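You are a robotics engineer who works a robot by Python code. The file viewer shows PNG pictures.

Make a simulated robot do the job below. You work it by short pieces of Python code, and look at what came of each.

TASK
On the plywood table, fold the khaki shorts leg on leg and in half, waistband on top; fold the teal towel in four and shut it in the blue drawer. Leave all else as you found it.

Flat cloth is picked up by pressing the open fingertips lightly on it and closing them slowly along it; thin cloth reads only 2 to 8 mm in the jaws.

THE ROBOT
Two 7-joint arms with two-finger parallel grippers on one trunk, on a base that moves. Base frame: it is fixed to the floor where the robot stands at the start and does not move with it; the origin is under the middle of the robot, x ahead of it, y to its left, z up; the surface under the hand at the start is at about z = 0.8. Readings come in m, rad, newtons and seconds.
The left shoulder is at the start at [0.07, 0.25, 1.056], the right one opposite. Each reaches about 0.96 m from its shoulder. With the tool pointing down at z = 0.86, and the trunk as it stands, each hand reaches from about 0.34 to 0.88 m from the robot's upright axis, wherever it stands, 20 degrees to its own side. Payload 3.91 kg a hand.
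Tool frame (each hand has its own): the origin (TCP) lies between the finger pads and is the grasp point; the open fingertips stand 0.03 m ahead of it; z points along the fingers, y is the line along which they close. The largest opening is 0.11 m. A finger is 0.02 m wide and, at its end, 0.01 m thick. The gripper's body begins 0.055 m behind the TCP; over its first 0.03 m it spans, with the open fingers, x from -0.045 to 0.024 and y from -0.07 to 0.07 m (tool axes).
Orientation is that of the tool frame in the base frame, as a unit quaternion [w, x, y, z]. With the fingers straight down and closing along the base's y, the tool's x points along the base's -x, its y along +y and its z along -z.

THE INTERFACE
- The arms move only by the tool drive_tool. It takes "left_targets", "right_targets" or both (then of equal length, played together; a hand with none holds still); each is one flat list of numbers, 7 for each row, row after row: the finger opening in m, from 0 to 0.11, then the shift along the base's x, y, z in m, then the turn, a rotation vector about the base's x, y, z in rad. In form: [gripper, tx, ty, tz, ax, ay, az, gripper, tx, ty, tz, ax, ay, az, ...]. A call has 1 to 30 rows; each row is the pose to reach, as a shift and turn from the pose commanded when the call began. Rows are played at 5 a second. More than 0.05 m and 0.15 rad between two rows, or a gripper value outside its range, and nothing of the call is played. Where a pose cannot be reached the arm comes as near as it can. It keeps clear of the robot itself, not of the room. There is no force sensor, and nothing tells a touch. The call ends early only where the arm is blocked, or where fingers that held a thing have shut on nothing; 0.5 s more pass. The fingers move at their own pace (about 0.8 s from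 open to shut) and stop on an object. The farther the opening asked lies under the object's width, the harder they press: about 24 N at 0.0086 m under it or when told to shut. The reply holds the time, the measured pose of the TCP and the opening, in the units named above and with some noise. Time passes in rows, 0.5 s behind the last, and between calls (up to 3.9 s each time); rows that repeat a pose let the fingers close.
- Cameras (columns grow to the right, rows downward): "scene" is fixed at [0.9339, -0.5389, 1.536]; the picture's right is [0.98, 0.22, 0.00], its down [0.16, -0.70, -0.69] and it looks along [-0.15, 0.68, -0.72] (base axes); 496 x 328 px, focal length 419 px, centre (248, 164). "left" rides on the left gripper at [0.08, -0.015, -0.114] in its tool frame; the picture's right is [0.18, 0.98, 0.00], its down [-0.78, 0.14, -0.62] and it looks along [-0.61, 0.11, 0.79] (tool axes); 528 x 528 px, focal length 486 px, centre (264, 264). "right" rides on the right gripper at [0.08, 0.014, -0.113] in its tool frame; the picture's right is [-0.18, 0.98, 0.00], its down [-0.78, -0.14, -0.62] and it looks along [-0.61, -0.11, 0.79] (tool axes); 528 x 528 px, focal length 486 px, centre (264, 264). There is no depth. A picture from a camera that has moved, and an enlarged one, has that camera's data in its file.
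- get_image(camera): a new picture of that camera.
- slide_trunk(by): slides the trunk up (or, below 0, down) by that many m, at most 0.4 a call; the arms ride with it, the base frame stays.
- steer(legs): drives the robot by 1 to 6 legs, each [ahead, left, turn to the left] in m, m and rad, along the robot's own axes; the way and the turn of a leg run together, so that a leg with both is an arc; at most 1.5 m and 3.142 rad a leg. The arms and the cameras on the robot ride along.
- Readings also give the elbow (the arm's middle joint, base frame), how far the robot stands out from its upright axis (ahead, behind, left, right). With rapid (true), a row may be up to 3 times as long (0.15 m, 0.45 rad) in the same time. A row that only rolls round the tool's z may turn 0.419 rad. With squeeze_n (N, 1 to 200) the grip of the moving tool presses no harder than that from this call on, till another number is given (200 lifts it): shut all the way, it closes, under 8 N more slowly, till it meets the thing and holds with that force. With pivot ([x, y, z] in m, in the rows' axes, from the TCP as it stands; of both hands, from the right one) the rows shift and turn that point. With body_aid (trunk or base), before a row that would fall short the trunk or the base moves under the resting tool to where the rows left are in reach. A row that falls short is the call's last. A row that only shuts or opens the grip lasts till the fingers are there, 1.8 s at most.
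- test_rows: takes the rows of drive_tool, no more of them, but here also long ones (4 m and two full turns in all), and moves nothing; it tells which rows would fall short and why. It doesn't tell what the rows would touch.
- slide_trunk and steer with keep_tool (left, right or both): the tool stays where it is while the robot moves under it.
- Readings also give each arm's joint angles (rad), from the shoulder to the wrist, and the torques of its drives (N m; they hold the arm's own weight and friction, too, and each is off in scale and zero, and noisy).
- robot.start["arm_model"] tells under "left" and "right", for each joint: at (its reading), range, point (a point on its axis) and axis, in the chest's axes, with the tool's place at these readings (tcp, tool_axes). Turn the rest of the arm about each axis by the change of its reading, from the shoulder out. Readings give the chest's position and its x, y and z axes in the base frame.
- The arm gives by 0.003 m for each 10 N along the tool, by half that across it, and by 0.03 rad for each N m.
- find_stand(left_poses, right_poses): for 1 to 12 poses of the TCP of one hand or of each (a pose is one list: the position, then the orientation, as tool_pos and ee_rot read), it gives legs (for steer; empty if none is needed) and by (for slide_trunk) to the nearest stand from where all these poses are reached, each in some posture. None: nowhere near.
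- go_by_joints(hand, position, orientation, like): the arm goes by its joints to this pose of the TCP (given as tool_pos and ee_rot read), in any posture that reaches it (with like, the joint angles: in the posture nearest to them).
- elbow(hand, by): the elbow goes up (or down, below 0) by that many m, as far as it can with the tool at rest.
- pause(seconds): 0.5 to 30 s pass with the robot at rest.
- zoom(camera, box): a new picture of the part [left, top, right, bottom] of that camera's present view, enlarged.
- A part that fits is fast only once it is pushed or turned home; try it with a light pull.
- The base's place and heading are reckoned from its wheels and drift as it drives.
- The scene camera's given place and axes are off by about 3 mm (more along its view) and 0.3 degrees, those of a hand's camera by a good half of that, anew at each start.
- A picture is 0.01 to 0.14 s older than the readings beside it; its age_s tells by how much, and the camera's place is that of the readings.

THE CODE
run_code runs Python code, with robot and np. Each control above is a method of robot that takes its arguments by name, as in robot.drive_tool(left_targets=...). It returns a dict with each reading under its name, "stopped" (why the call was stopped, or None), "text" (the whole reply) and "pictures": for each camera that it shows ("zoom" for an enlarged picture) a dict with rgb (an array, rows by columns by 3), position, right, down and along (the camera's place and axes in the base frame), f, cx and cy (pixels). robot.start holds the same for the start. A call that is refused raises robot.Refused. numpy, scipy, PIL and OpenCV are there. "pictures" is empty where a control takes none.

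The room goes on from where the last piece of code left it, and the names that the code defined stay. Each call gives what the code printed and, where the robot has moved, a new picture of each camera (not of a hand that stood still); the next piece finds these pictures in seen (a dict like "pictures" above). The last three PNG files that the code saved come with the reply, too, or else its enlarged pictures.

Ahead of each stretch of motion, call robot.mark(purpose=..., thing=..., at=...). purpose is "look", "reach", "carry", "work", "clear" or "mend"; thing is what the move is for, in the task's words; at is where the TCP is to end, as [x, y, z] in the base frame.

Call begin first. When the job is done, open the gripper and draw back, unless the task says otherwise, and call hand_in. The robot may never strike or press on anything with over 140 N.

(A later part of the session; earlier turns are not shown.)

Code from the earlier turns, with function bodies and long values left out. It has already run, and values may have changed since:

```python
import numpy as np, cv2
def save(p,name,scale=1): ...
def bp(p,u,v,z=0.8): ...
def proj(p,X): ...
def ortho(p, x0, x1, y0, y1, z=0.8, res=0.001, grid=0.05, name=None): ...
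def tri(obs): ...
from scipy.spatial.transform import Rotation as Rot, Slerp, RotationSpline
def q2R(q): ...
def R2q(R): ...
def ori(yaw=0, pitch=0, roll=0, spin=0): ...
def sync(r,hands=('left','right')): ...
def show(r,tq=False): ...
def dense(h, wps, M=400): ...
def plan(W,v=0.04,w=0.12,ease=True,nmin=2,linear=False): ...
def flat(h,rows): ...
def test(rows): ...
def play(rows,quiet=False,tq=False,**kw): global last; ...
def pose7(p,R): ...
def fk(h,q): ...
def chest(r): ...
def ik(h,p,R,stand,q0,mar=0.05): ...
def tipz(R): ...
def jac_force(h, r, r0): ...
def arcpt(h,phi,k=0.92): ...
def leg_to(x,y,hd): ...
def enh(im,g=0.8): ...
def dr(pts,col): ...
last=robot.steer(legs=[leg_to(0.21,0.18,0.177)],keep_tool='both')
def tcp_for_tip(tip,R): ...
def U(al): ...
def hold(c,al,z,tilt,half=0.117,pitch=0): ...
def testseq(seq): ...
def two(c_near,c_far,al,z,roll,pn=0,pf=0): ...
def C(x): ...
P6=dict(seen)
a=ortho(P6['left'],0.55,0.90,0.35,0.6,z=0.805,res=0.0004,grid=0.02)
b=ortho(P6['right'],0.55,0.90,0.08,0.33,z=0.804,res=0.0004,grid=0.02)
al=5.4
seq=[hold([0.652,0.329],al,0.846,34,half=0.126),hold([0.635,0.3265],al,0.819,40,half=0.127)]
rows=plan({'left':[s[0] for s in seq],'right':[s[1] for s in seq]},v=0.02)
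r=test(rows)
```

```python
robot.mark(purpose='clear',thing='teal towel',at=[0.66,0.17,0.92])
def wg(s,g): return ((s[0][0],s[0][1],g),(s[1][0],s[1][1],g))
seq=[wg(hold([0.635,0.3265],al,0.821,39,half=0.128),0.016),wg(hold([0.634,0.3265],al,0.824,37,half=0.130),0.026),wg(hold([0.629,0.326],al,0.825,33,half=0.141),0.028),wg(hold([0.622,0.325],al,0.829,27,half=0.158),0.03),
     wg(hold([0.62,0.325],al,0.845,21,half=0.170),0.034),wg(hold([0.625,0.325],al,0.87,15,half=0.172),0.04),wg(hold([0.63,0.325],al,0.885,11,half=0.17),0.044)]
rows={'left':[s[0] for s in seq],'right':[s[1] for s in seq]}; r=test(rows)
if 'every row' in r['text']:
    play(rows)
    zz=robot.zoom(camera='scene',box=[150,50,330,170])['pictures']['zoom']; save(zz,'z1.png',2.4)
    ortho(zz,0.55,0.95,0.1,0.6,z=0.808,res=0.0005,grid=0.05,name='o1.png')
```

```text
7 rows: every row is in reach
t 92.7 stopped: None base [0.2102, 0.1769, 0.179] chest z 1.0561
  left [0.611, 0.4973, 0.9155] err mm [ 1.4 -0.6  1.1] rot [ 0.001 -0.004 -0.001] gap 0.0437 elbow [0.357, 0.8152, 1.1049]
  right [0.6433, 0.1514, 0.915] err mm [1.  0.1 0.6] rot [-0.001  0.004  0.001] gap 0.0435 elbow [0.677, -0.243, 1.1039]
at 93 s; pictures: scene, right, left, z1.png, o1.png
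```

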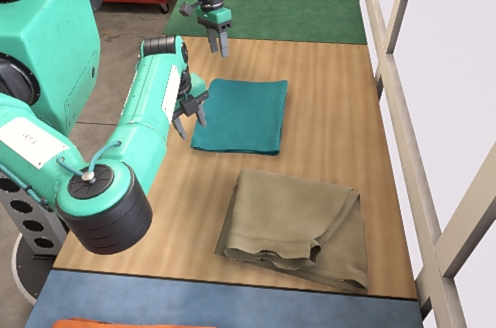

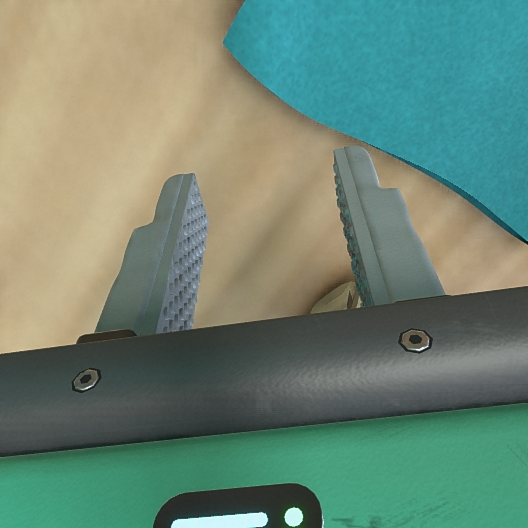

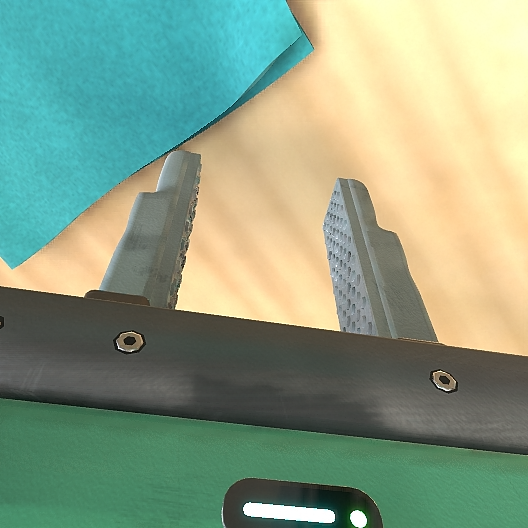

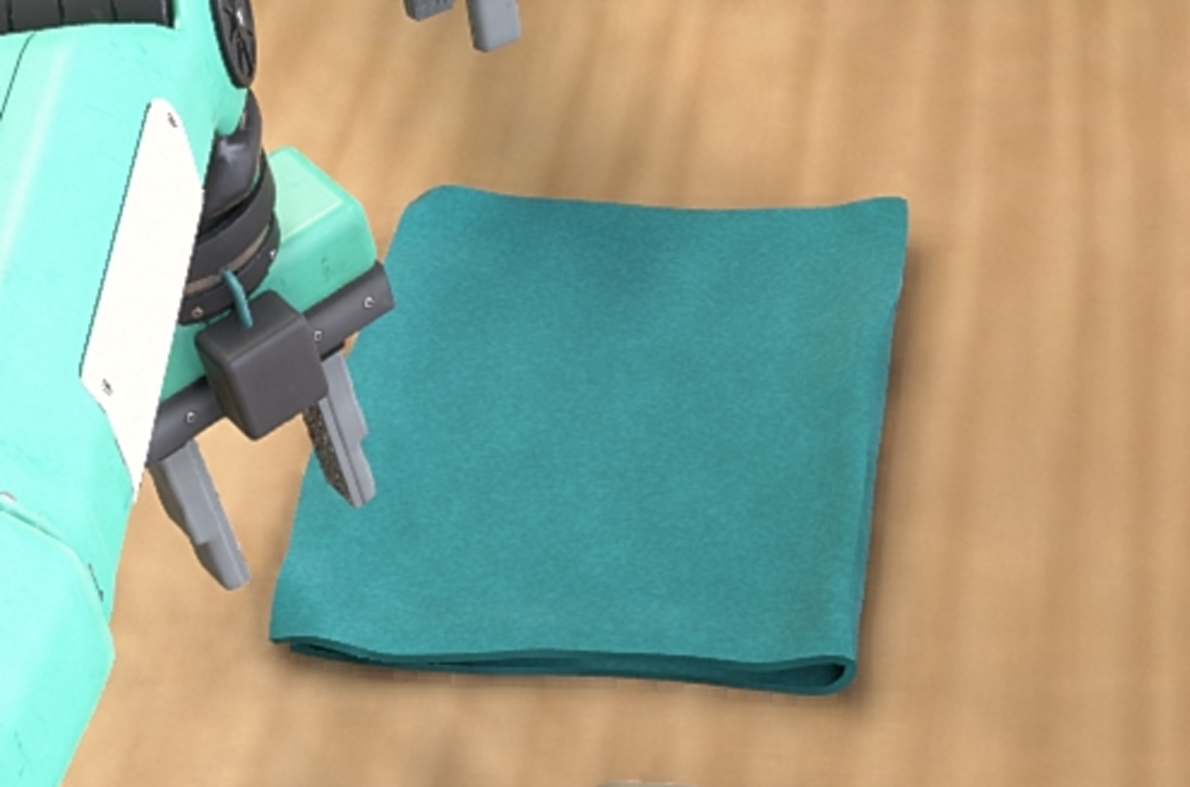

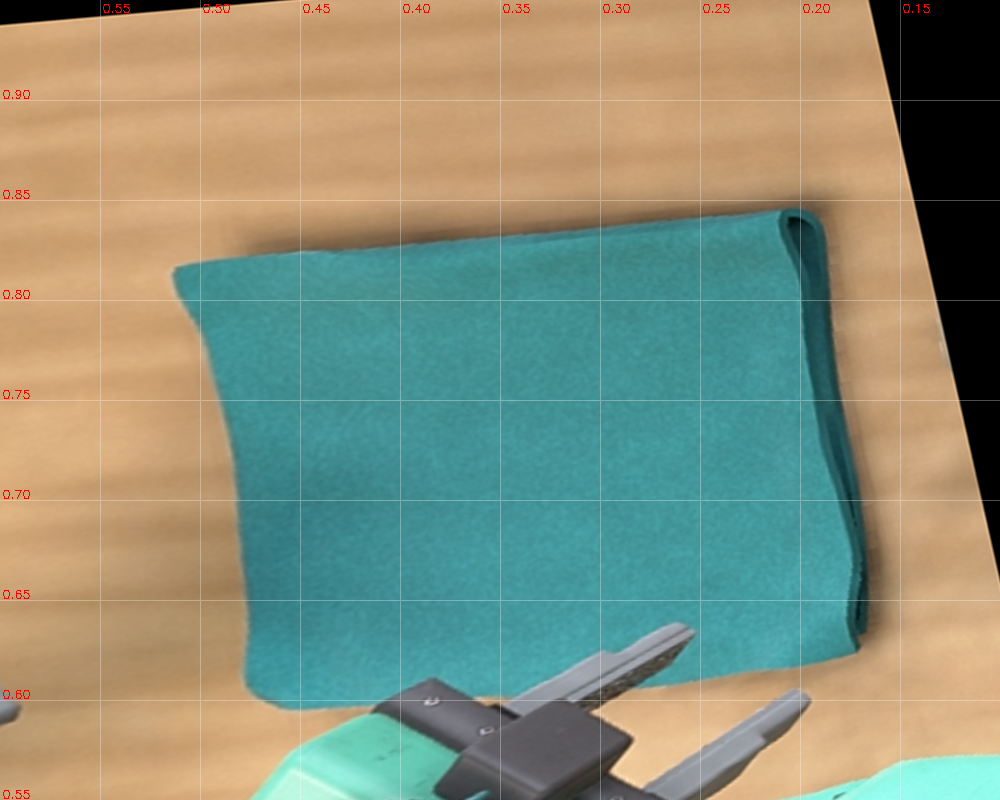

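```python
al=6.5; u,v=U(al)
eN=np.array([0.6255,0.4735,0]); eF=np.array([0.790,0.4935,0])   # points on the left edge
def two2(s,z,roll,g,pn=12,pf=0,dn=0,df=0):
    # s: distance of the fingertips' middle inward from the left edge
    Rn=Rot.from_rotvec(np.radians(roll)*u)*ori(al,pn); Rf=Rot.from_rotvec(np.radians(roll)*u)*ori(al,pf)
    return (tcp_for_tip(eN-(s+dn)*v+[0,0,z+0.01*np.sin(np.radians(pn))],Rn),Rn,g),(tcp_for_tip(eF-(s+df)*v+[0,0,z],Rf),Rf,g)
pre=two2(0.02,0.865,-9,0.048)
mid=((np.array([0.615,0.485,0.915]),ori(25,8,-10),0.046),(np.array([0.76,0.33,0.925]),ori(-12,0,-2),0.046))
seq=[mid,pre,two2(0.02,0.80,-9,0.048),two2(0.06,0.87,-5,0),two2(0.147,0.91,15,0),two2(0.22,0.875,33,0),two2(0.262,0.828,45,0),two2(0.31,0.85,35,0.03)]
testseq(seq)
```

```text
every row is in reach
at 93 s; pictures: scene
```

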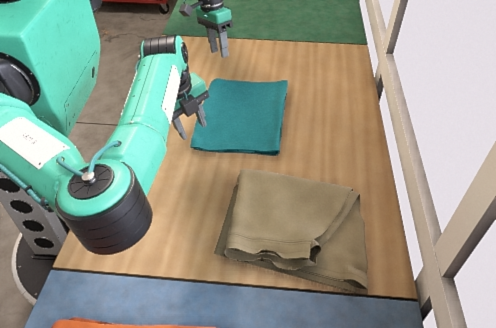

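```python
rows=plan({'left':[mid[0],pre[0]],'right':[mid[1],pre[1]]},v=0.042); r=test(rows)
if 'every row' in r['text']:
    robot.mark(purpose='reach',thing='teal towel (left edge, both plies)',at=[0.79,0.478,0.835])
    play(rows,tq=True); rfree=last
    pr_=robot.get_image(camera='right')['pictures']['right']; pl_=robot.get_image(camera='left')['pictures']['left']
    a=ortho(pl_,0.57,0.77,0.38,0.58,z=0.806,res=0.0003,grid=0.02); b=ortho(pr_,0.70,0.90,0.38,0.58,z=0.808,res=0.0003,grid=0.02); save(np.hstack([a,b]),'o1.png')
```

```text
11 rows: every row is in reach
t 95.5 stopped: None base [0.2102, 0.1769, 0.179] chest z 1.0552
  left [0.6232, 0.458, 0.8958] err mm [ 2.2  0.5 -0.3] rot [-0.006 -0.005  0.001] gap 0.0468 elbow [0.3928, 0.8019, 1.1031]
     q [1.799, 1.031, -1.744, 2.328, -1.625, 1.285, -1.878] tq [15.43, -2.38, 6.71, -1.33, -0.26, -0.31, 0.08]
  right [0.7925, 0.4787, 0.8946] err mm [ 0.8  0.4 -0. ] rot [-0.005 -0.004 -0.003] gap 0.0466 elbow [0.6631, 0.1559, 1.0901]
     q [1.669, -0.333, -1.662, 0.785, -1.485, 1.696, -1.965] tq [28.01, 2.25, 5.47, -1.72, -0.12, 0.07, -0.06]
at 95 s; pictures: scene, right, left, o1.png
```

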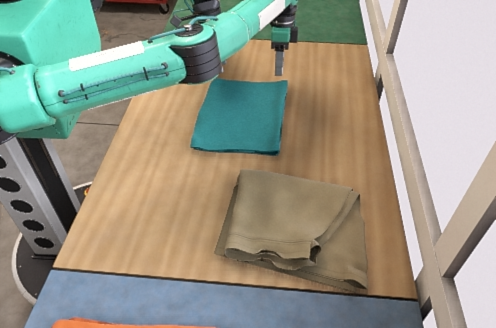

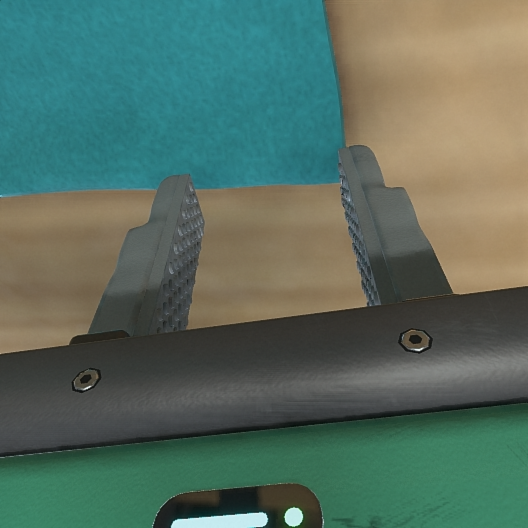

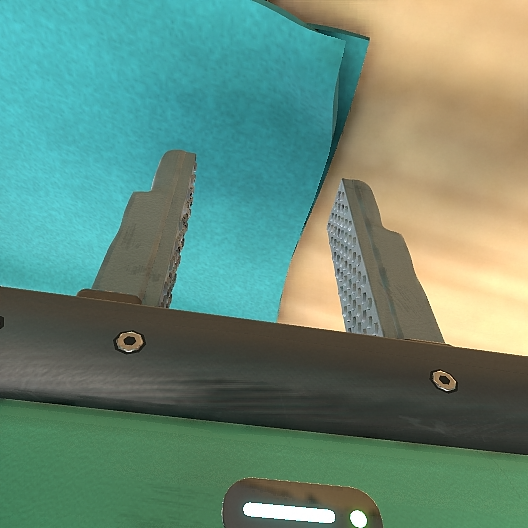

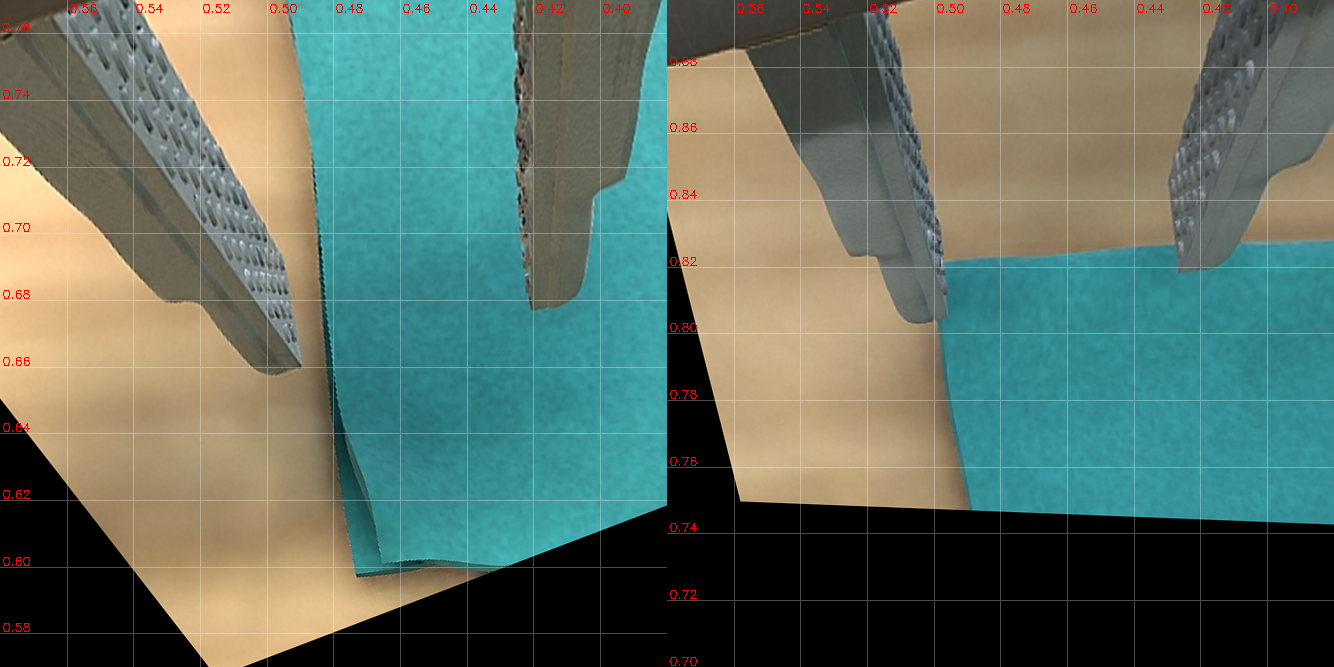

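```python
eN=np.array([0.6245,0.4775,0]); eF=np.array([0.789,0.497,0])
def two3(s,zl,zr,roll,g,**k): return two2(s,zl,roll,g,**k)[0],two2(s,zr,roll,g,**k)[1]
seq=[two3(0.021,0.825,0.825,-8.5,0.05),two3(0.021,0.803,0.8015,-8.5,0.05)]
play(plan({'left':[s[0] for s in seq],'right':[s[1] for s in seq]},v=0.025),tq=True)
for h in('left','right'): print(h,jac_force(h,last,rfree))
```

```text
t 96.8 stopped: None base [0.2102, 0.1769, 0.179] chest z 1.0556
  left [0.622, 0.4601, 0.8381] err mm [ 1.8 -0.1  4. ] rot [-0.    -0.008  0.001] gap 0.0498 elbow [0.399, 0.8019, 1.0762]
     q [1.681, 1.026, -1.803, 2.327, -1.794, 1.222, -1.85] tq [11.18, -2.47, 3.16, 0.21, 0.17, -0.42, 0.15]
  right [0.7921, 0.4808, 0.8356] err mm [1.2 0.3 4.4] rot [-0.002 -0.006 -0.003] gap 0.0491 elbow [0.6641, 0.1579, 1.0572]
     q [1.581, -0.339, -1.709, 0.778, -1.525, 1.614, -1.96] tq [20.9, -0.13, 2.61, -1.23, 0.11, -0.17, -0.08]
left [3.2 1.2 8.8]
right [ 0.8 -2.8 13. ]
at 97 s; pictures: scene, right, left
```

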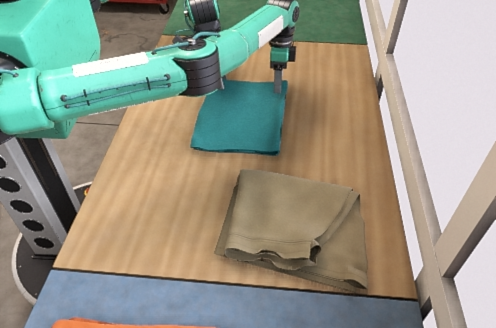

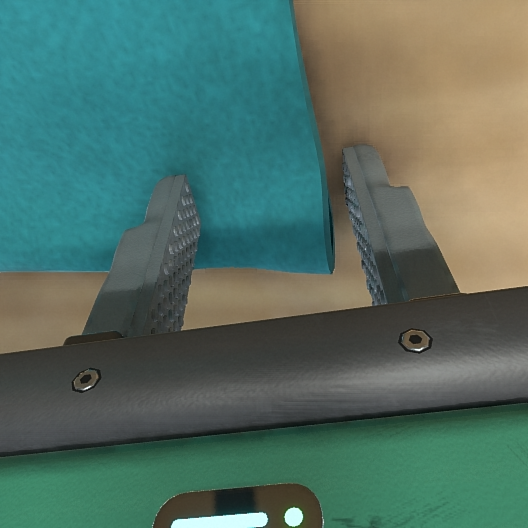

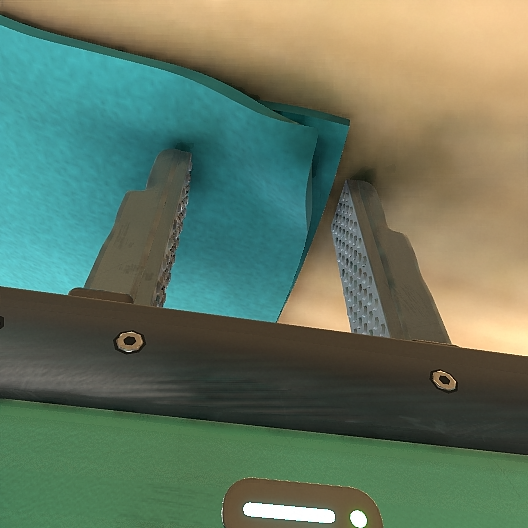

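```python
seq=[]
for g,ro in zip([0.044,0.037,0.030,0.023,0.016,0.008,0.0,0.0],[9.5,11,12.5,13.5,14,14,14,14]):
    ge=max(g,0.010); d=(ge/2+0.005)*np.sin(np.radians(ro))
    seq.append(two3(0.046-ge/2,0.8114-d-0.0035,0.8104-d-0.003,-ro,g))
rows={'left':[s[0] for s in seq],'right':[s[1] for s in seq]}; r=test(rows)
if 'every row' in r['text']:
    play(rows,tq=True)
    robot.mark(purpose='work',thing='teal towel (second fold)',at=[0.82,0.21,0.85])
    s=two2(0.058,0.855,-10,0); play(plan({'left':[s[0]],'right':[s[1]]},v=0.025))
    zz=robot.zoom(camera='scene',box=[150,40,330,160])['pictures']['zoom']; save(zz,'z1.png',2.4)
```

```text
8 rows: every row is in reach
t 99.4 stopped: None base [0.2102, 0.1769, 0.179] chest z 1.0564
  left [0.6239, 0.4431, 0.8384] err mm [ 1.8 -0.   2.4] rot [-0.005 -0.01  -0.003] gap 0.0088 elbow [0.398, 0.8031, 1.073]
     q [1.665, 1.028, -1.799, 2.327, -1.777, 1.127, -1.847] tq [12.56, -1.52, 3.15, 0.34, 0.11, 0.23, 0.07]
  right [0.7937, 0.4643, 0.836] err mm [0.9 0.8 1.9] rot [-0.011  0.003 -0.001] gap 0.0091 elbow [0.6611, 0.163, 1.06]
     q [1.59, -0.351, -1.744, 0.759, -1.527, 1.693, -1.977] tq [24.48, 1.07, 3.44, -2.5, -0.26, -0.06, -0.07]
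t 100.8 stopped: None base [0.2102, 0.1769, 0.179] chest z 1.0562
  left [0.6263, 0.4242, 0.8856] err mm [ 2.  -0.  -0.4] rot [-0.008 -0.001 -0.003] gap 0.0069 elbow [0.4261, 0.7869, 1.1]
  right [0.7959, 0.4446, 0.8843] err mm [ 0.9  0.1 -0.2] rot [-0.006 -0.     0.003] gap 0.0078 elbow [0.684, 0.12, 1.089]
at 101 s; pictures: scene, right, left, z1.png
```

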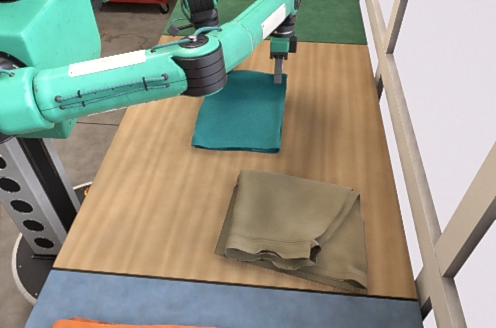

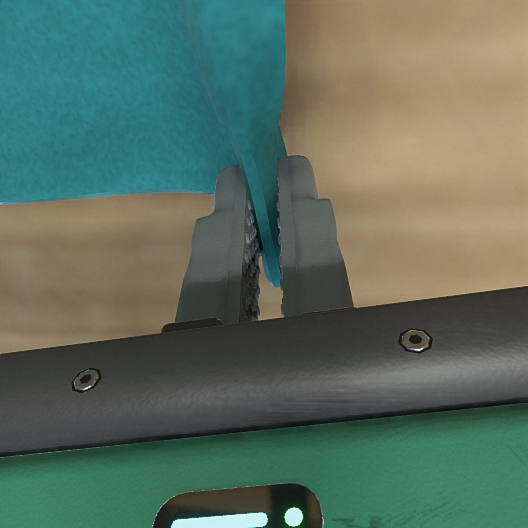

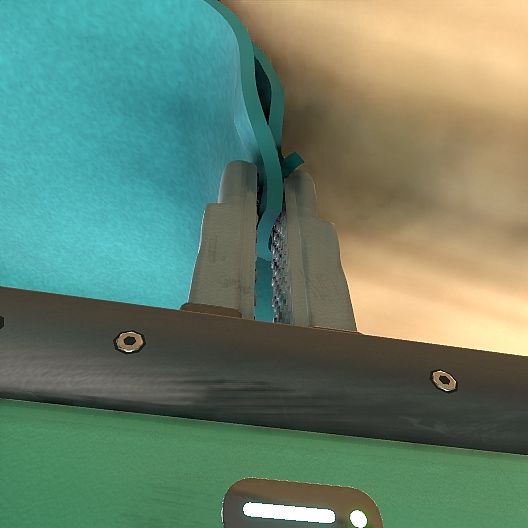

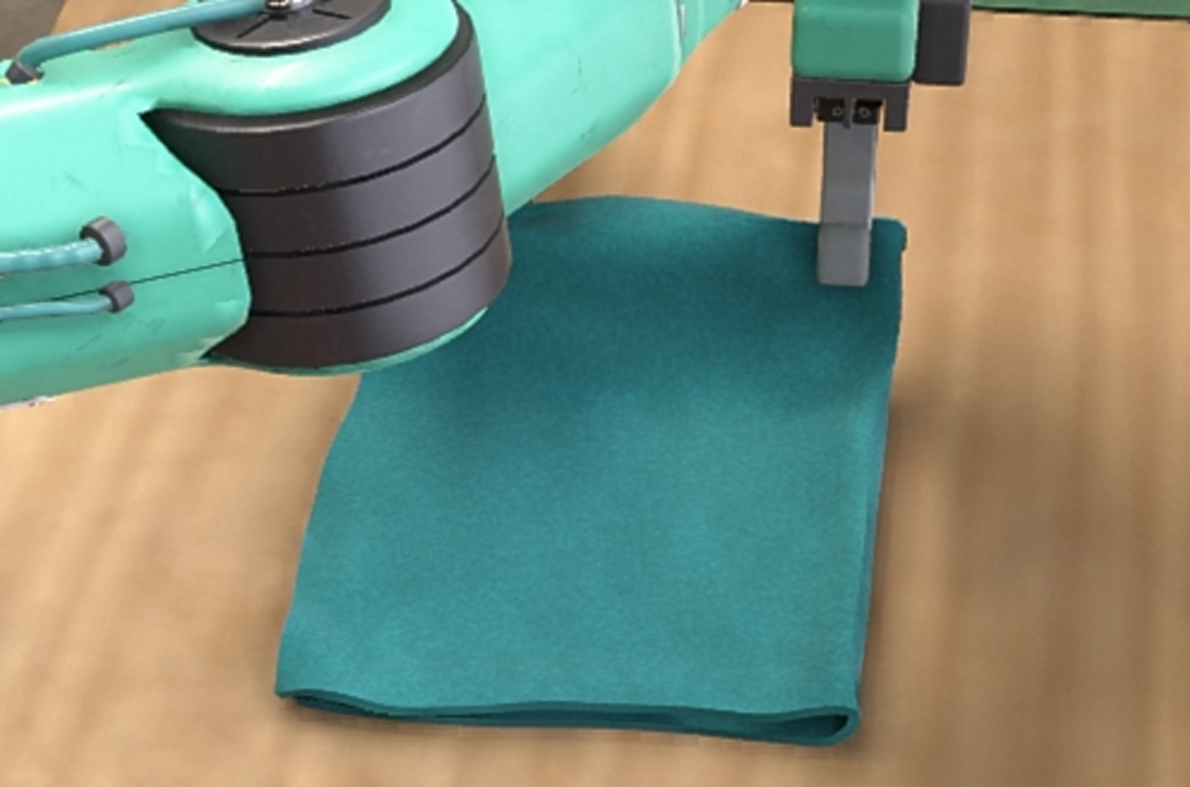

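```python
seq=[two2(0.09,0.887,-2,0),two2(0.145,0.902,13,0),two2(0.205,0.885,30,0),two2(0.243,0.85,42,0),two2(0.255,0.832,46,0)]
rows=plan({'left':[s[0] for s in seq],'right':[s[1] for s in seq]},v=0.025,w=0.10); r=test(rows)
if 'every row' in r['text']:
    play(rows,tq=True)
    zz=robot.zoom(camera='scene',box=[150,70,330,190])['pictures']['zoom']; save(zz,'z1.png',2.4)
```

```text
13 rows: every row is in reach
t 104.5 stopped: None base [0.2102, 0.1769, 0.179] chest z 1.056
  left [0.652, 0.2018, 0.8544] err mm [ 2.4 -0.7 -0.1] rot [-0.    -0.    -0.005] gap 0.0056 elbow [0.6129, 0.3781, 1.1841]
     q [1.937, -0.269, -2.047, 1.696, -1.346, 1.801, -1.499] tq [20.6, 4.22, 5.67, -2.67, -0.28, 0.6, 0.07]
  right [0.8212, 0.2218, 0.8525] err mm [ 0.9 -0.4 -0.3] rot [-0.005  0.005 -0.003] gap 0.0076 elbow [0.6669, -0.2441, 0.964]
     q [1.26, 0.707, -1.325, 1.726, -1.349, 0.969, -2.217] tq [25.23, 1.55, 8.6, 1.73, 0.29, -0.72, 0.0]
at 105 s; pictures: scene, right, left, z1.png
```

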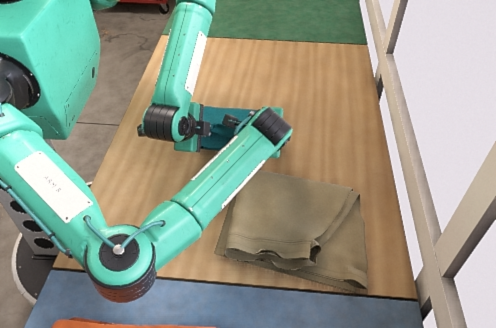

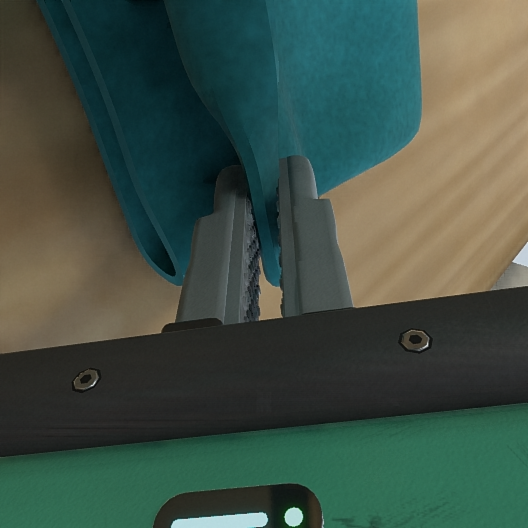

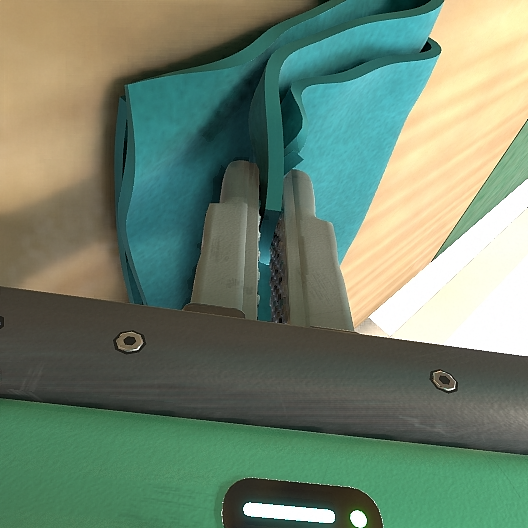

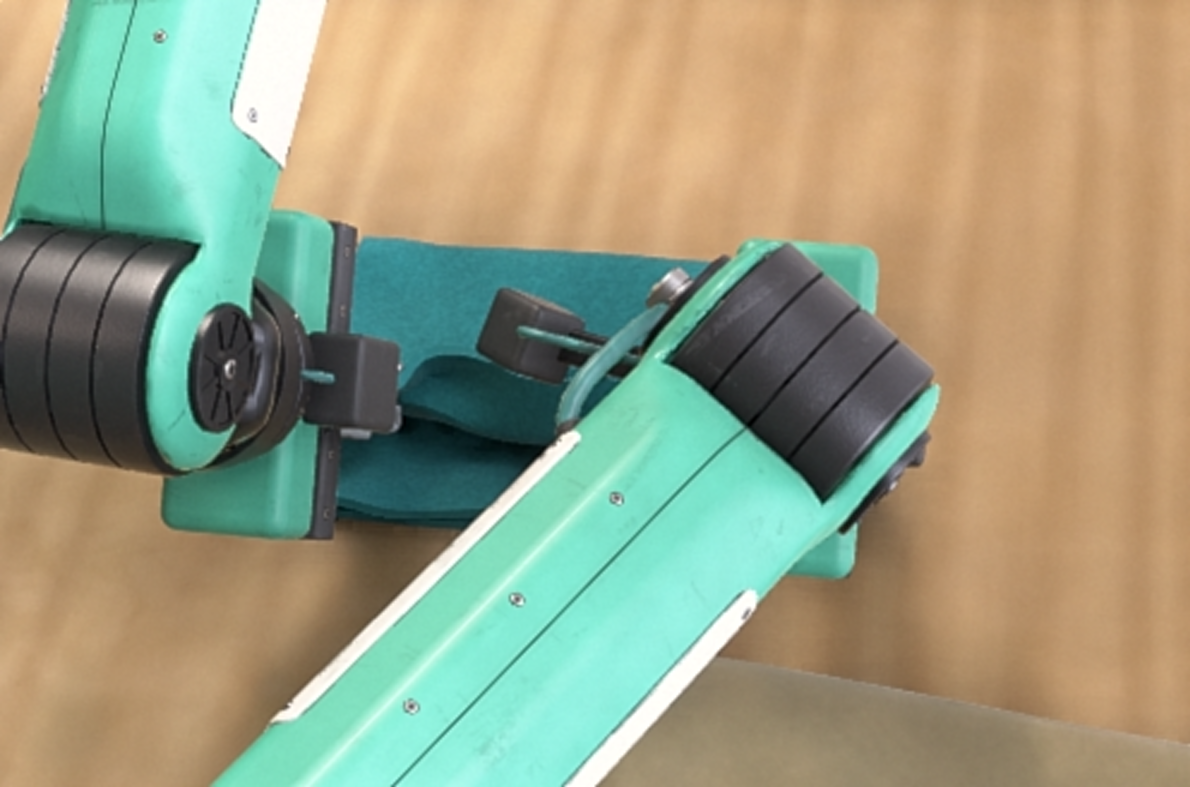

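```python
P7=dict(seen)
a=robot.zoom(camera='left',box=[100,0,460,330])['pictures']['zoom']; b=robot.zoom(camera='right',box=[80,0,440,330])['pictures']['zoom']
save(np.hstack([enh(a['rgb']),enh(b['rgb'])]),'z1.png',1.4)
for nm,p,uv,z in[('lowN top',P7['left'],(127,85),0.812),('lowN bot',P7['left'],(118,96),0.802),('lowN edge',P7['left'],(130,300),0.803),('lowF',P7['right'],(172,283),0.806),('lowF edge',P7['right'],(40,0),0.802),('foldF',P7['right'],(420,135),0.812),('foldN',P7['left'],(438,48),0.815)]:
    X=bp(p,*uv,z); print(nm,X.round(3),'s',round(float(-(X-eN)@v),3),'u',round(float((X-eN)@u),3))
```

```text
lowN top [0.623 0.184 0.812] s 0.292 u -0.034
lowN bot [0.633 0.188 0.802] s 0.289 u -0.025
lowN edge [0.73  0.198 0.803] s 0.29 u 0.073
lowF [0.851 0.215 0.806] s 0.286 u 0.196
lowF edge [0.755 0.201 0.802] s 0.29 u 0.099
foldF [0.845 0.381 0.812] s 0.121 u 0.208
foldN [0.63  0.355 0.815] s 0.122 u -0.008
at 105 s; pictures: z1.png
```

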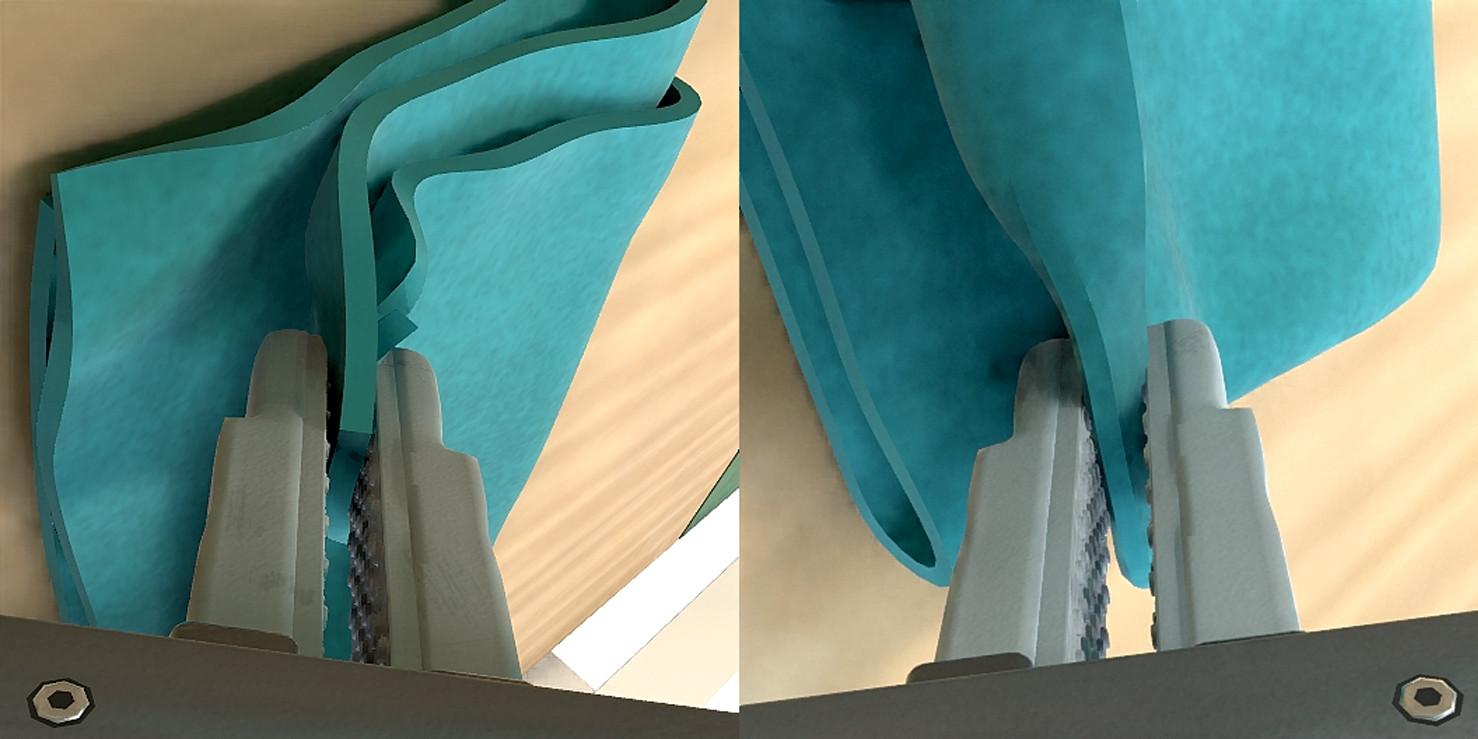

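```python
robot.mark(purpose='clear',thing='teal towel',at=[0.80,0.08,0.95])
seq=[two2(0.258,0.827,48,0),two2(0.258,0.829,48,0.018),two2(0.259,0.832,48,0.028),two2(0.268,0.832,47,0.03),two2(0.288,0.835,44,0.03),two2(0.308,0.845,38,0.03),two2(0.322,0.865,31,0.035),two2(0.325,0.89,24,0.04),two2(0.32,0.905,18,0.045),two2(0.315,0.91,15,0.05)]
rows={'left':[s[0] for s in seq],'right':[s[1] for s in seq]}; r=test(rows)
if 'every row' in r['text']:
    play(rows)
    zz=robot.zoom(camera='scene',box=[150,70,330,190])['pictures']['zoom']; save(zz,'z1.png',2.4)
```

```text
10 rows: every row is in reach
t 107.1 stopped: None base [0.2102, 0.1769, 0.179] chest z 1.0598
  left [0.6566, 0.1551, 0.9405] err mm [ 1.8 -1.2  0.1] rot [ 0.002 -0.001 -0.007] gap 0.0504 elbow [0.6048, 0.461, 1.2179]
  right [0.8269, 0.1756, 0.9389] err mm [ 1.4 -0.7 -0.1] rot [-0.004 -0.003 -0.003] gap 0.0505 elbow [0.6941, -0.2132, 1.0709]
at 107 s; pictures: scene, right, left, z1.png
```

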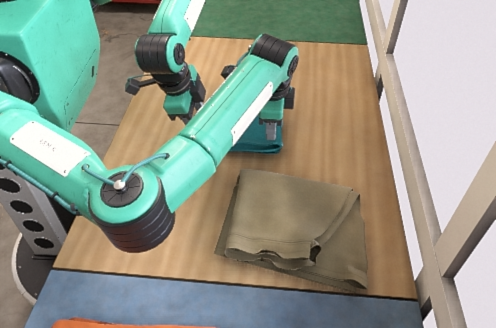

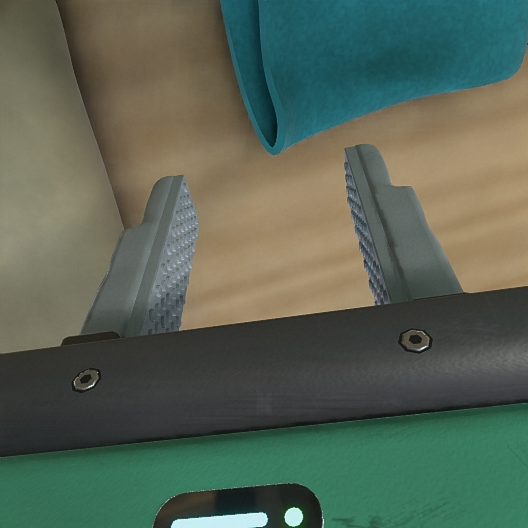

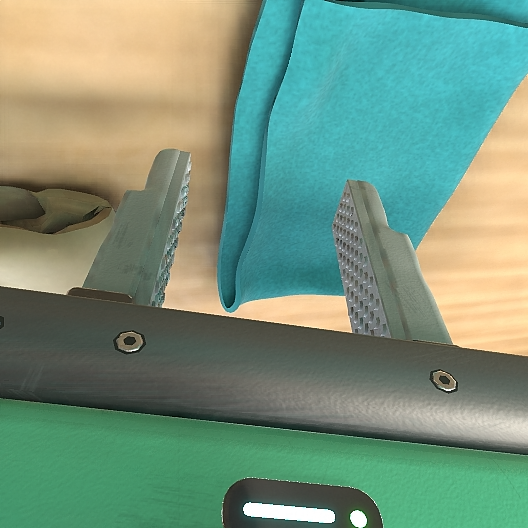

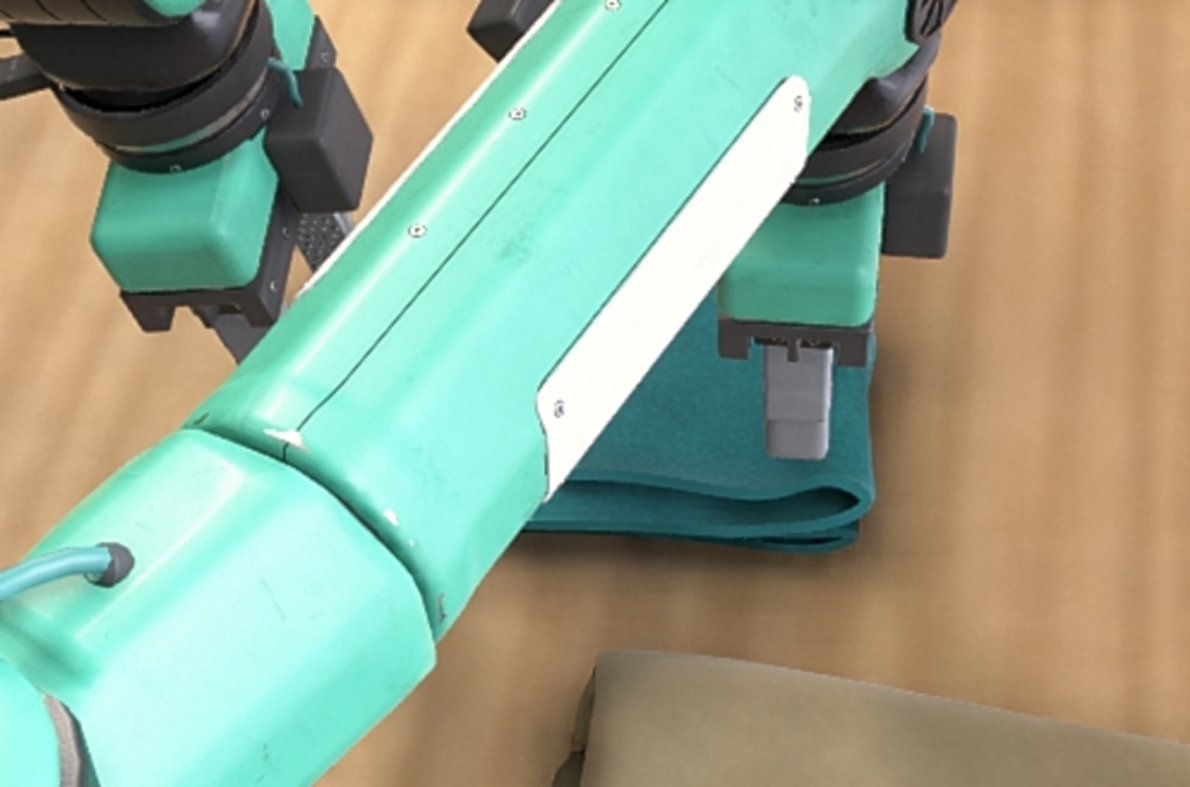

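```python
Rl=ori(al,0,-12)
W={'right':[([0.68,-0.14,0.98],ori(-3,6,8),0.06),([0.42,-0.38,1.0],ori(-12,16),0.07),([0.23,-0.43,1.0],ori(-15,22),0.08)],
   'left':[([0.675,0.23,0.945],ori(al,8,5),0.055),([0.695,0.32,0.94],ori(al,3,-6),0.06),(tcp_for_tip([0.705,0.335,0.895],Rl),Rl,0.065)]}
rows=plan(W,v=0.045); r=test(rows)
if 'every row' in r['text']:
    robot.mark(purpose='look',thing='blue drawer',at=[0.23,-0.43,1.0])
    play(rows,tq=True); rfree=last
    zz=robot.zoom(camera='scene',box=[170,85,310,178])['pictures']['zoom']; save(zz,'z1.png',2.4)
```

```text
22 rows: right hand would fall short: row 18, 19, 20, 21, 22 (row 18: joint 2, 6, 7 at its end (1 is at the shoulder); short by 0.033 m and 0.017 rad; another posture of the arm reaches the last pose; with body_aid the robot looks for a place from which the rows are in reach)
at 107 s; pictures: scene
```

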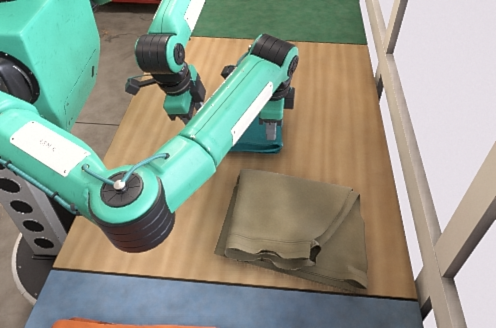

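```python
def campose(h,p,R):
    M=R.as_matrix(); sg=1 if h=='left' else -1
    off=np.array([0.08,-0.0145*sg,-0.1135]); right=np.array([0.18*sg,0.984,0]); down=np.array([-0.776,0.142*sg,-0.615]); al_=np.array([-0.605,0.11*sg,0.789])
    return dict(position=np.array(p)+M@off,right=M@right,down=M@down,along=M@al_,f=485.8,cx=264,cy=264)
e1=np.array([0.9917,0.129,0]); e2=np.array([-0.129,0.9917,0])
def T(a,b,z): return a*e1+b*e2+np.array([0,0,z])
def vis(cam,X):
    uv=proj(cam,X); a=(X-cam['position'])@cam['along']
    return (a>0)&(uv[:,0]>0)&(uv[:,0]<528)&(uv[:,1]>0)&(uv[:,1]<290)
G=np.array([T(0.46,b,z) for b in np.linspace(-0.3,-1.1,17) for z in np.linspace(0.4,0.8,9)])
st=(0.2102,0.1769,0.179,1.056); res=[]
qr=np.array([1.6,1.3,-1.6,1.9,-1.5,1.5,-2.0])
for x in(0.25,0.32,0.39):
  for y in(-0.35,-0.45):
    for z in(0.88,0.96):
      for yaw in(-30,-45,-60):
        for pit in(15,25,35):
            R=ori(yaw,pit); sc=vis(campose('right',[x,y,z],R),G).mean()
            res.append((sc,x,y,z,yaw,pit))
res.sort(reverse=True); k=0
for sc,x,y,z,yaw,pit in res[:40]:
    q,ep,er=ik('right',[x,y,z],ori(yaw,pit),st,qr,mar=0.08)
    if ep<0.001: print(round(sc,2),x,y,z,yaw,pit,q.round(2)); k+=1
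    if k>10: break
```

```text
0.61 0.25 -0.45 0.88 -30 35 [ 0.11  2.49 -2.33  2.23 -1.74 -0.96 -2.71]
at 107 s; pictures: none, as the robot has not moved
```

```python
G2=np.array([T(a,b,0.0) for a in np.linspace(-0.15,0.45,7) for b in np.linspace(-0.4,-1.1,8)])
res=[]
for x in(0.32,0.39,0.46):
  for y in(-0.33,-0.40):
    for z in(0.92,1.0):
      for yaw in(-45,-60,-75,-90):
        for pit in(0,10,20):
            R=ori(yaw,pit); cam=campose('right',[x,y,z],R)
            if cam['position']@e1>0.36: continue
            res.append((vis(cam,G).mean(),vis(cam,G2).mean(),x,y,z,yaw,pit))
res.sort(key=lambda r:-(r[0]+0.5*r[1])); k=0
for sc,s2,x,y,z,yaw,pit in res[:60]:
    q,ep,er=ik('right',[x,y,z],ori(yaw,pit),st,qr,mar=0.08)
    if ep<0.001 and q[5]>0: print(round(sc,2),round(s2,2),x,y,z,yaw,pit,q.round(2)); k+=1
    if k>10: break
```

```text
at 107 s; pictures: none, as the robot has not moved
```

```python
res=[]
for x in(0.36,0.43,0.50):
  for y in(-0.36,-0.44,-0.52):
    for z in(0.90,0.97):
      for yaw in(-45,-60,-75,-90):
        for pit in(0,10,20):
            R=ori(yaw,pit); cam=campose('right',[x,y,z],R)
            if cam['position']@e1>0.38: continue
            res.append((vis(cam,G).mean(),vis(cam,G2).mean(),x,y,z,yaw,pit))
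res.sort(key=lambda r:-(r[0]+0.5*r[1])); k=0
for sc,s2,x,y,z,yaw,pit in res[:90]:
    q,ep,er=ik('right',[x,y,z],ori(yaw,pit),st,np.array([1.6,1.8,-1.6,2.0,-1.5,1.5,-1.8]),mar=0.04)
    if ep<0.002: print(round(sc,2),round(s2,2),x,y,z,yaw,pit,q.round(2),round(ep,4)); k+=1
    if k>12: break
```

```text
0.4 0.75 0.43 -0.44 0.97 -75 0 [ 1.57  2.44 -1.27  2.12 -1.41  1.83 -1.95] 0.0
0.41 0.68 0.43 -0.36 0.97 -60 0 [ 1.62  2.45 -1.23  2.34 -1.33  1.87 -1.99] 0.0
0.5 0.46 0.43 -0.36 0.97 -60 10 [ 1.64  2.49 -1.21  2.43 -1.46  1.8  -1.99] 0.0
0.46 0.52 0.43 -0.36 0.97 -45 0 [ 1.65  2.44 -1.23  2.34 -1.34  1.89 -2.25] 0.0
0.47 0.5 0.43 -0.44 0.97 -75 10 [ 1.57  2.48 -1.26  2.22 -1.55  1.76 -1.93] 0.0
0.41 0.62 0.43 -0.52 0.97 -75 0 [ 1.54  2.39 -1.29  1.88 -1.47  1.81 -2.15] 0.0
0.41 0.61 0.43 -0.44 0.97 -60 0 [ 1.59  2.44 -1.27  2.12 -1.42  1.85 -2.21] 0.0
0.34 0.73 0.43 -0.44 0.9 -75 0 [ 1.55  2.48 -1.47  2.16 -1.51  1.64 -1.97] 0.0
0.38 0.62 0.36 -0.52 0.97 -75 0 [ 1.67  2.53 -1.28  1.92 -1.53  1.93 -2.27] 0.0
0.36 0.66 0.36 -0.52 0.97 -90 0 [ 1.67  2.53 -1.28  1.92 -1.53  1.93 -2.  ] 0.0
0.44 0.48 0.36 -0.52 0.97 -45 0 [ 1.67  2.53 -1.28  1.92 -1.53  1.93 -2.79] 0.0
0.4 0.57 0.36 -0.52 0.97 -60 0 [ 1.67  2.53 -1.28  1.92 -1.53  1.93 -2.53] 0.0
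0.35 0.66 0.43 -0.36 0.9 -60 0 [ 1.58  2.5  -1.46  2.38 -1.49  1.66 -2.03] 0.0
at 107 s; pictures: none, as the robot has not moved
```

```python
W={'right':[([0.72,-0.07,0.97],ori(-10,2,8),0.06),([0.56,-0.30,0.975],ori(-38,3),0.07),([0.44,-0.39,0.965],ori(-58,5),0.08)],
   'left':[([0.675,0.23,0.945],ori(al,8,5),0.055),([0.695,0.32,0.94],ori(al,3,-6),0.06),(tcp_for_tip([0.705,0.335,0.895],Rl),Rl,0.065)]}
rows=plan(W,v=0.045); r=test(rows)
if 'every row' in r['text']:
    robot.mark(purpose='look',thing='blue drawer',at=[0.44,-0.39,0.965])
    play(rows,tq=True); rfree=last
    zz=robot.zoom(camera='scene',box=[170,85,310,178])['pictures']['zoom']; save(zz,'z1.png',2.4)
```

```text
18 rows: every row is in reach
t 111.3 stopped: None base [0.2102, 0.1769, 0.179] chest z 1.0555
  left [0.7069, 0.3406, 0.9238] err mm [ 2.6 -0.6 -0.5] rot [ 0.003 -0.002 -0.001] gap 0.0654 elbow [0.5241, 0.7059, 1.1301]
     q [1.799, 0.616, -1.698, 1.939, -1.328, 1.312, -1.909] tq [22.48, -1.39, 7.92, -1.92, -0.26, -0.21, 0.17]
  right [0.4408, -0.3907, 0.9644] err mm [ 0.8 -0.7 -0.6] rot [-0.     0.003  0.001] gap 0.0795 elbow [0.0669, -0.3609, 1.0811]
     q [1.51, 2.499, -1.234, 2.304, -1.405, 1.712, -2.129] tq [-7.84, 0.61, 7.13, -1.78, -0.02, 0.03, -0.03]
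at 111 s; pictures: scene, right, left, z1.png
```

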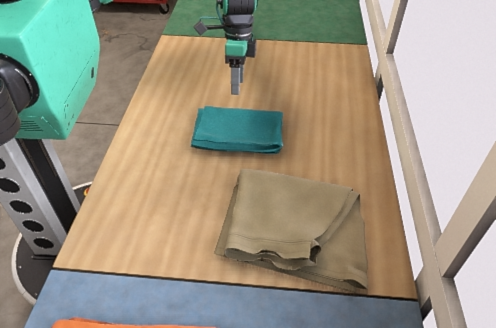

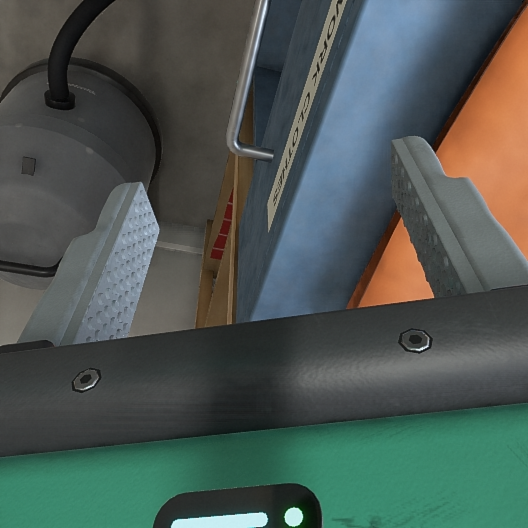

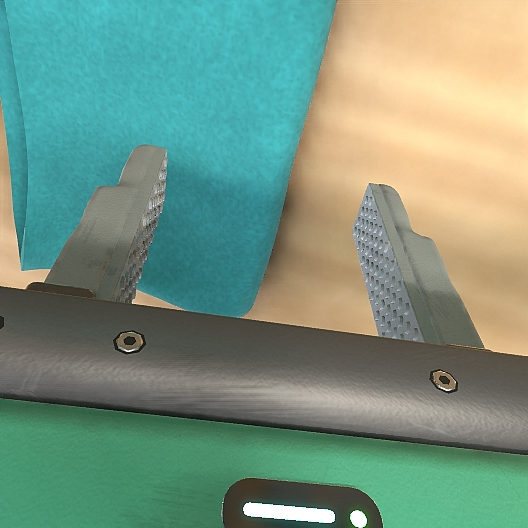

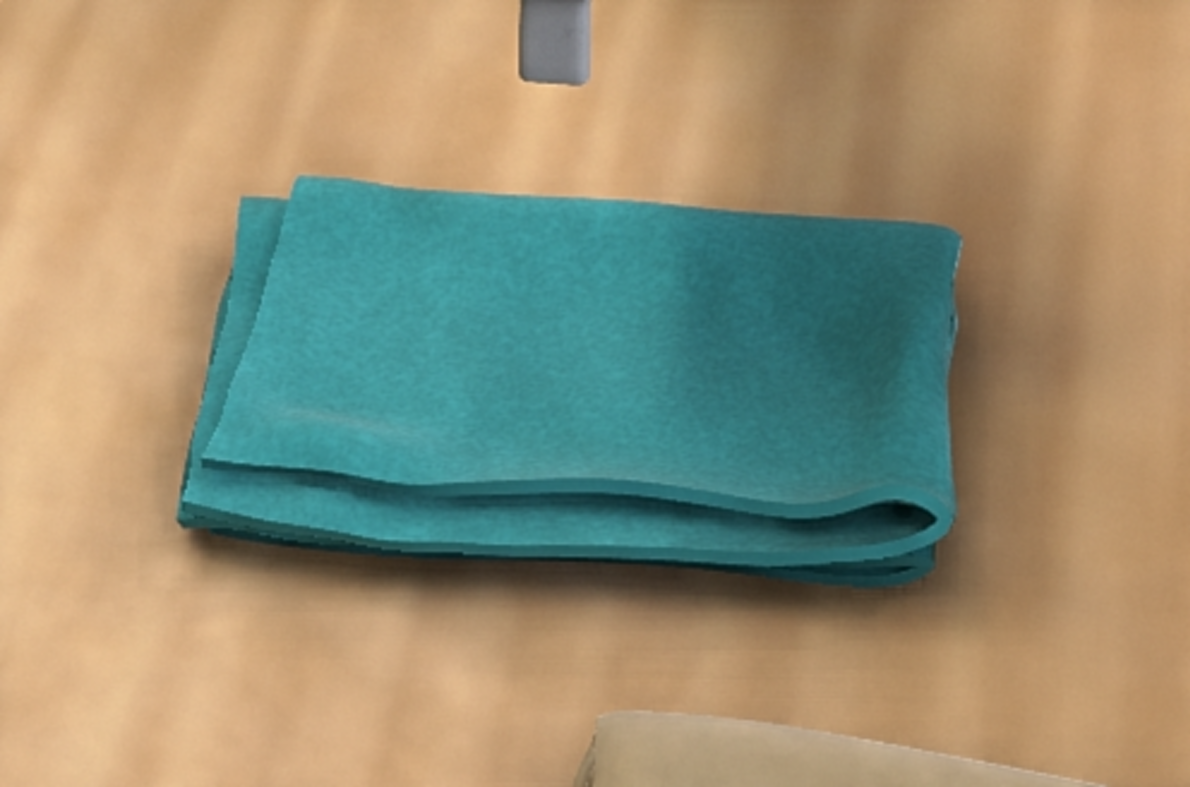

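```python
P8=dict(seen); pr_=P8['right']
save(np.clip((pr_['rgb']/255.)**0.6*255,0,255),'z1.png',2.2)
a=robot.zoom(camera='right',box=[180,0,400,260])['pictures']['zoom']; save(np.clip((a['rgb']/255.)**0.6*255,0,255),'z2.png',1.8)
def ab(X): return np.array([X@e1,X@e2,X[2]]).round(3)
print('cam',ab(pr_['position']))
for nm,uv in dict(edge0=(362,0),edge1=(252,315),handle_top=(262,0),handle_corner=(233,148),handle_foot=(272,156),lab0=(342,0),lab1=(270,230)).items():
    print(nm,[ab(bp(pr_,*uv,z)).tolist() for z in(0.79,0.75,0.70,0.65,0.6)])
for nm,uv in dict(drumbase_r=(160,150),drumbase_t=(75,58),drumbase_l=(0,100),drumtop=(28,165),hosefoot=(60,100),hose=(100,0),wall=(180,228)).items():
    print(nm,[ab(bp(pr_,*uv,z)).tolist() for z in(0.0,0.2,0.4,0.55)])
```

```text
cam [ 0.362 -0.357  1.071]
edge0 [[0.434, -0.413, 0.79], [0.444, -0.421, 0.75], [0.457, -0.431, 0.7], [0.47, -0.44, 0.65], [0.482, -0.45, 0.6]]
edge1 [[0.436, -0.669, 0.79], [0.446, -0.714, 0.75], [0.459, -0.769, 0.7], [0.472, -0.825, 0.65], [0.485, -0.88, 0.6]]
handle_top [[0.383, -0.426, 0.79], [0.386, -0.435, 0.75], [0.39, -0.448, 0.7], [0.393, -0.46, 0.65], [0.397, -0.472, 0.6]]
handle_corner [[0.386, -0.514, 0.79], [0.389, -0.536, 0.75], [0.394, -0.564, 0.7], [0.398, -0.592, 0.65], [0.402, -0.62, 0.6]]
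handle_foot [[0.412, -0.514, 0.79], [0.419, -0.536, 0.75], [0.428, -0.564, 0.7], [0.437, -0.592, 0.65], [0.446, -0.619, 0.6]]
lab0 [[0.424, -0.415, 0.79], [0.432, -0.424, 0.75], [0.443, -0.434, 0.7], [0.454, -0.444, 0.65], [0.465, -0.455, 0.6]]
lab1 [[0.427, -0.574, 0.79], [0.436, -0.605, 0.75], [0.447, -0.643, 0.7], [0.459, -0.682, 0.65], [0.47, -0.72, 0.6]]
drumbase_r [[0.28, -1.004, 0.0], [0.295, -0.883, 0.2], [0.311, -0.762, 0.4], [0.322, -0.672, 0.55]]
drumbase_t [[0.08, -0.826, 0.0], [0.133, -0.738, 0.2], [0.185, -0.651, 0.4], [0.225, -0.585, 0.55]]
drumbase_l [[-0.085, -0.963, 0.0], [-0.002, -0.85, 0.2], [0.082, -0.737, 0.4], [0.145, -0.652, 0.55]]
drumtop [[-0.036, -1.125, 0.0], [0.039, -0.982, 0.2], [0.113, -0.838, 0.4], [0.169, -0.731, 0.55]]
hosefoot [[0.046, -0.931, 0.0], [0.105, -0.823, 0.2], [0.164, -0.716, 0.4], [0.209, -0.636, 0.55]]
hose [[0.128, -0.697, 0.0], [0.172, -0.634, 0.2], [0.216, -0.57, 0.4], [0.249, -0.523, 0.55]]
wall [[0.361, -1.236, 0.0], [0.361, -1.072, 0.2], [0.361, -0.908, 0.4], [0.361, -0.785, 0.55]]
at 111 s; pictures: z1.png, z2.png
```

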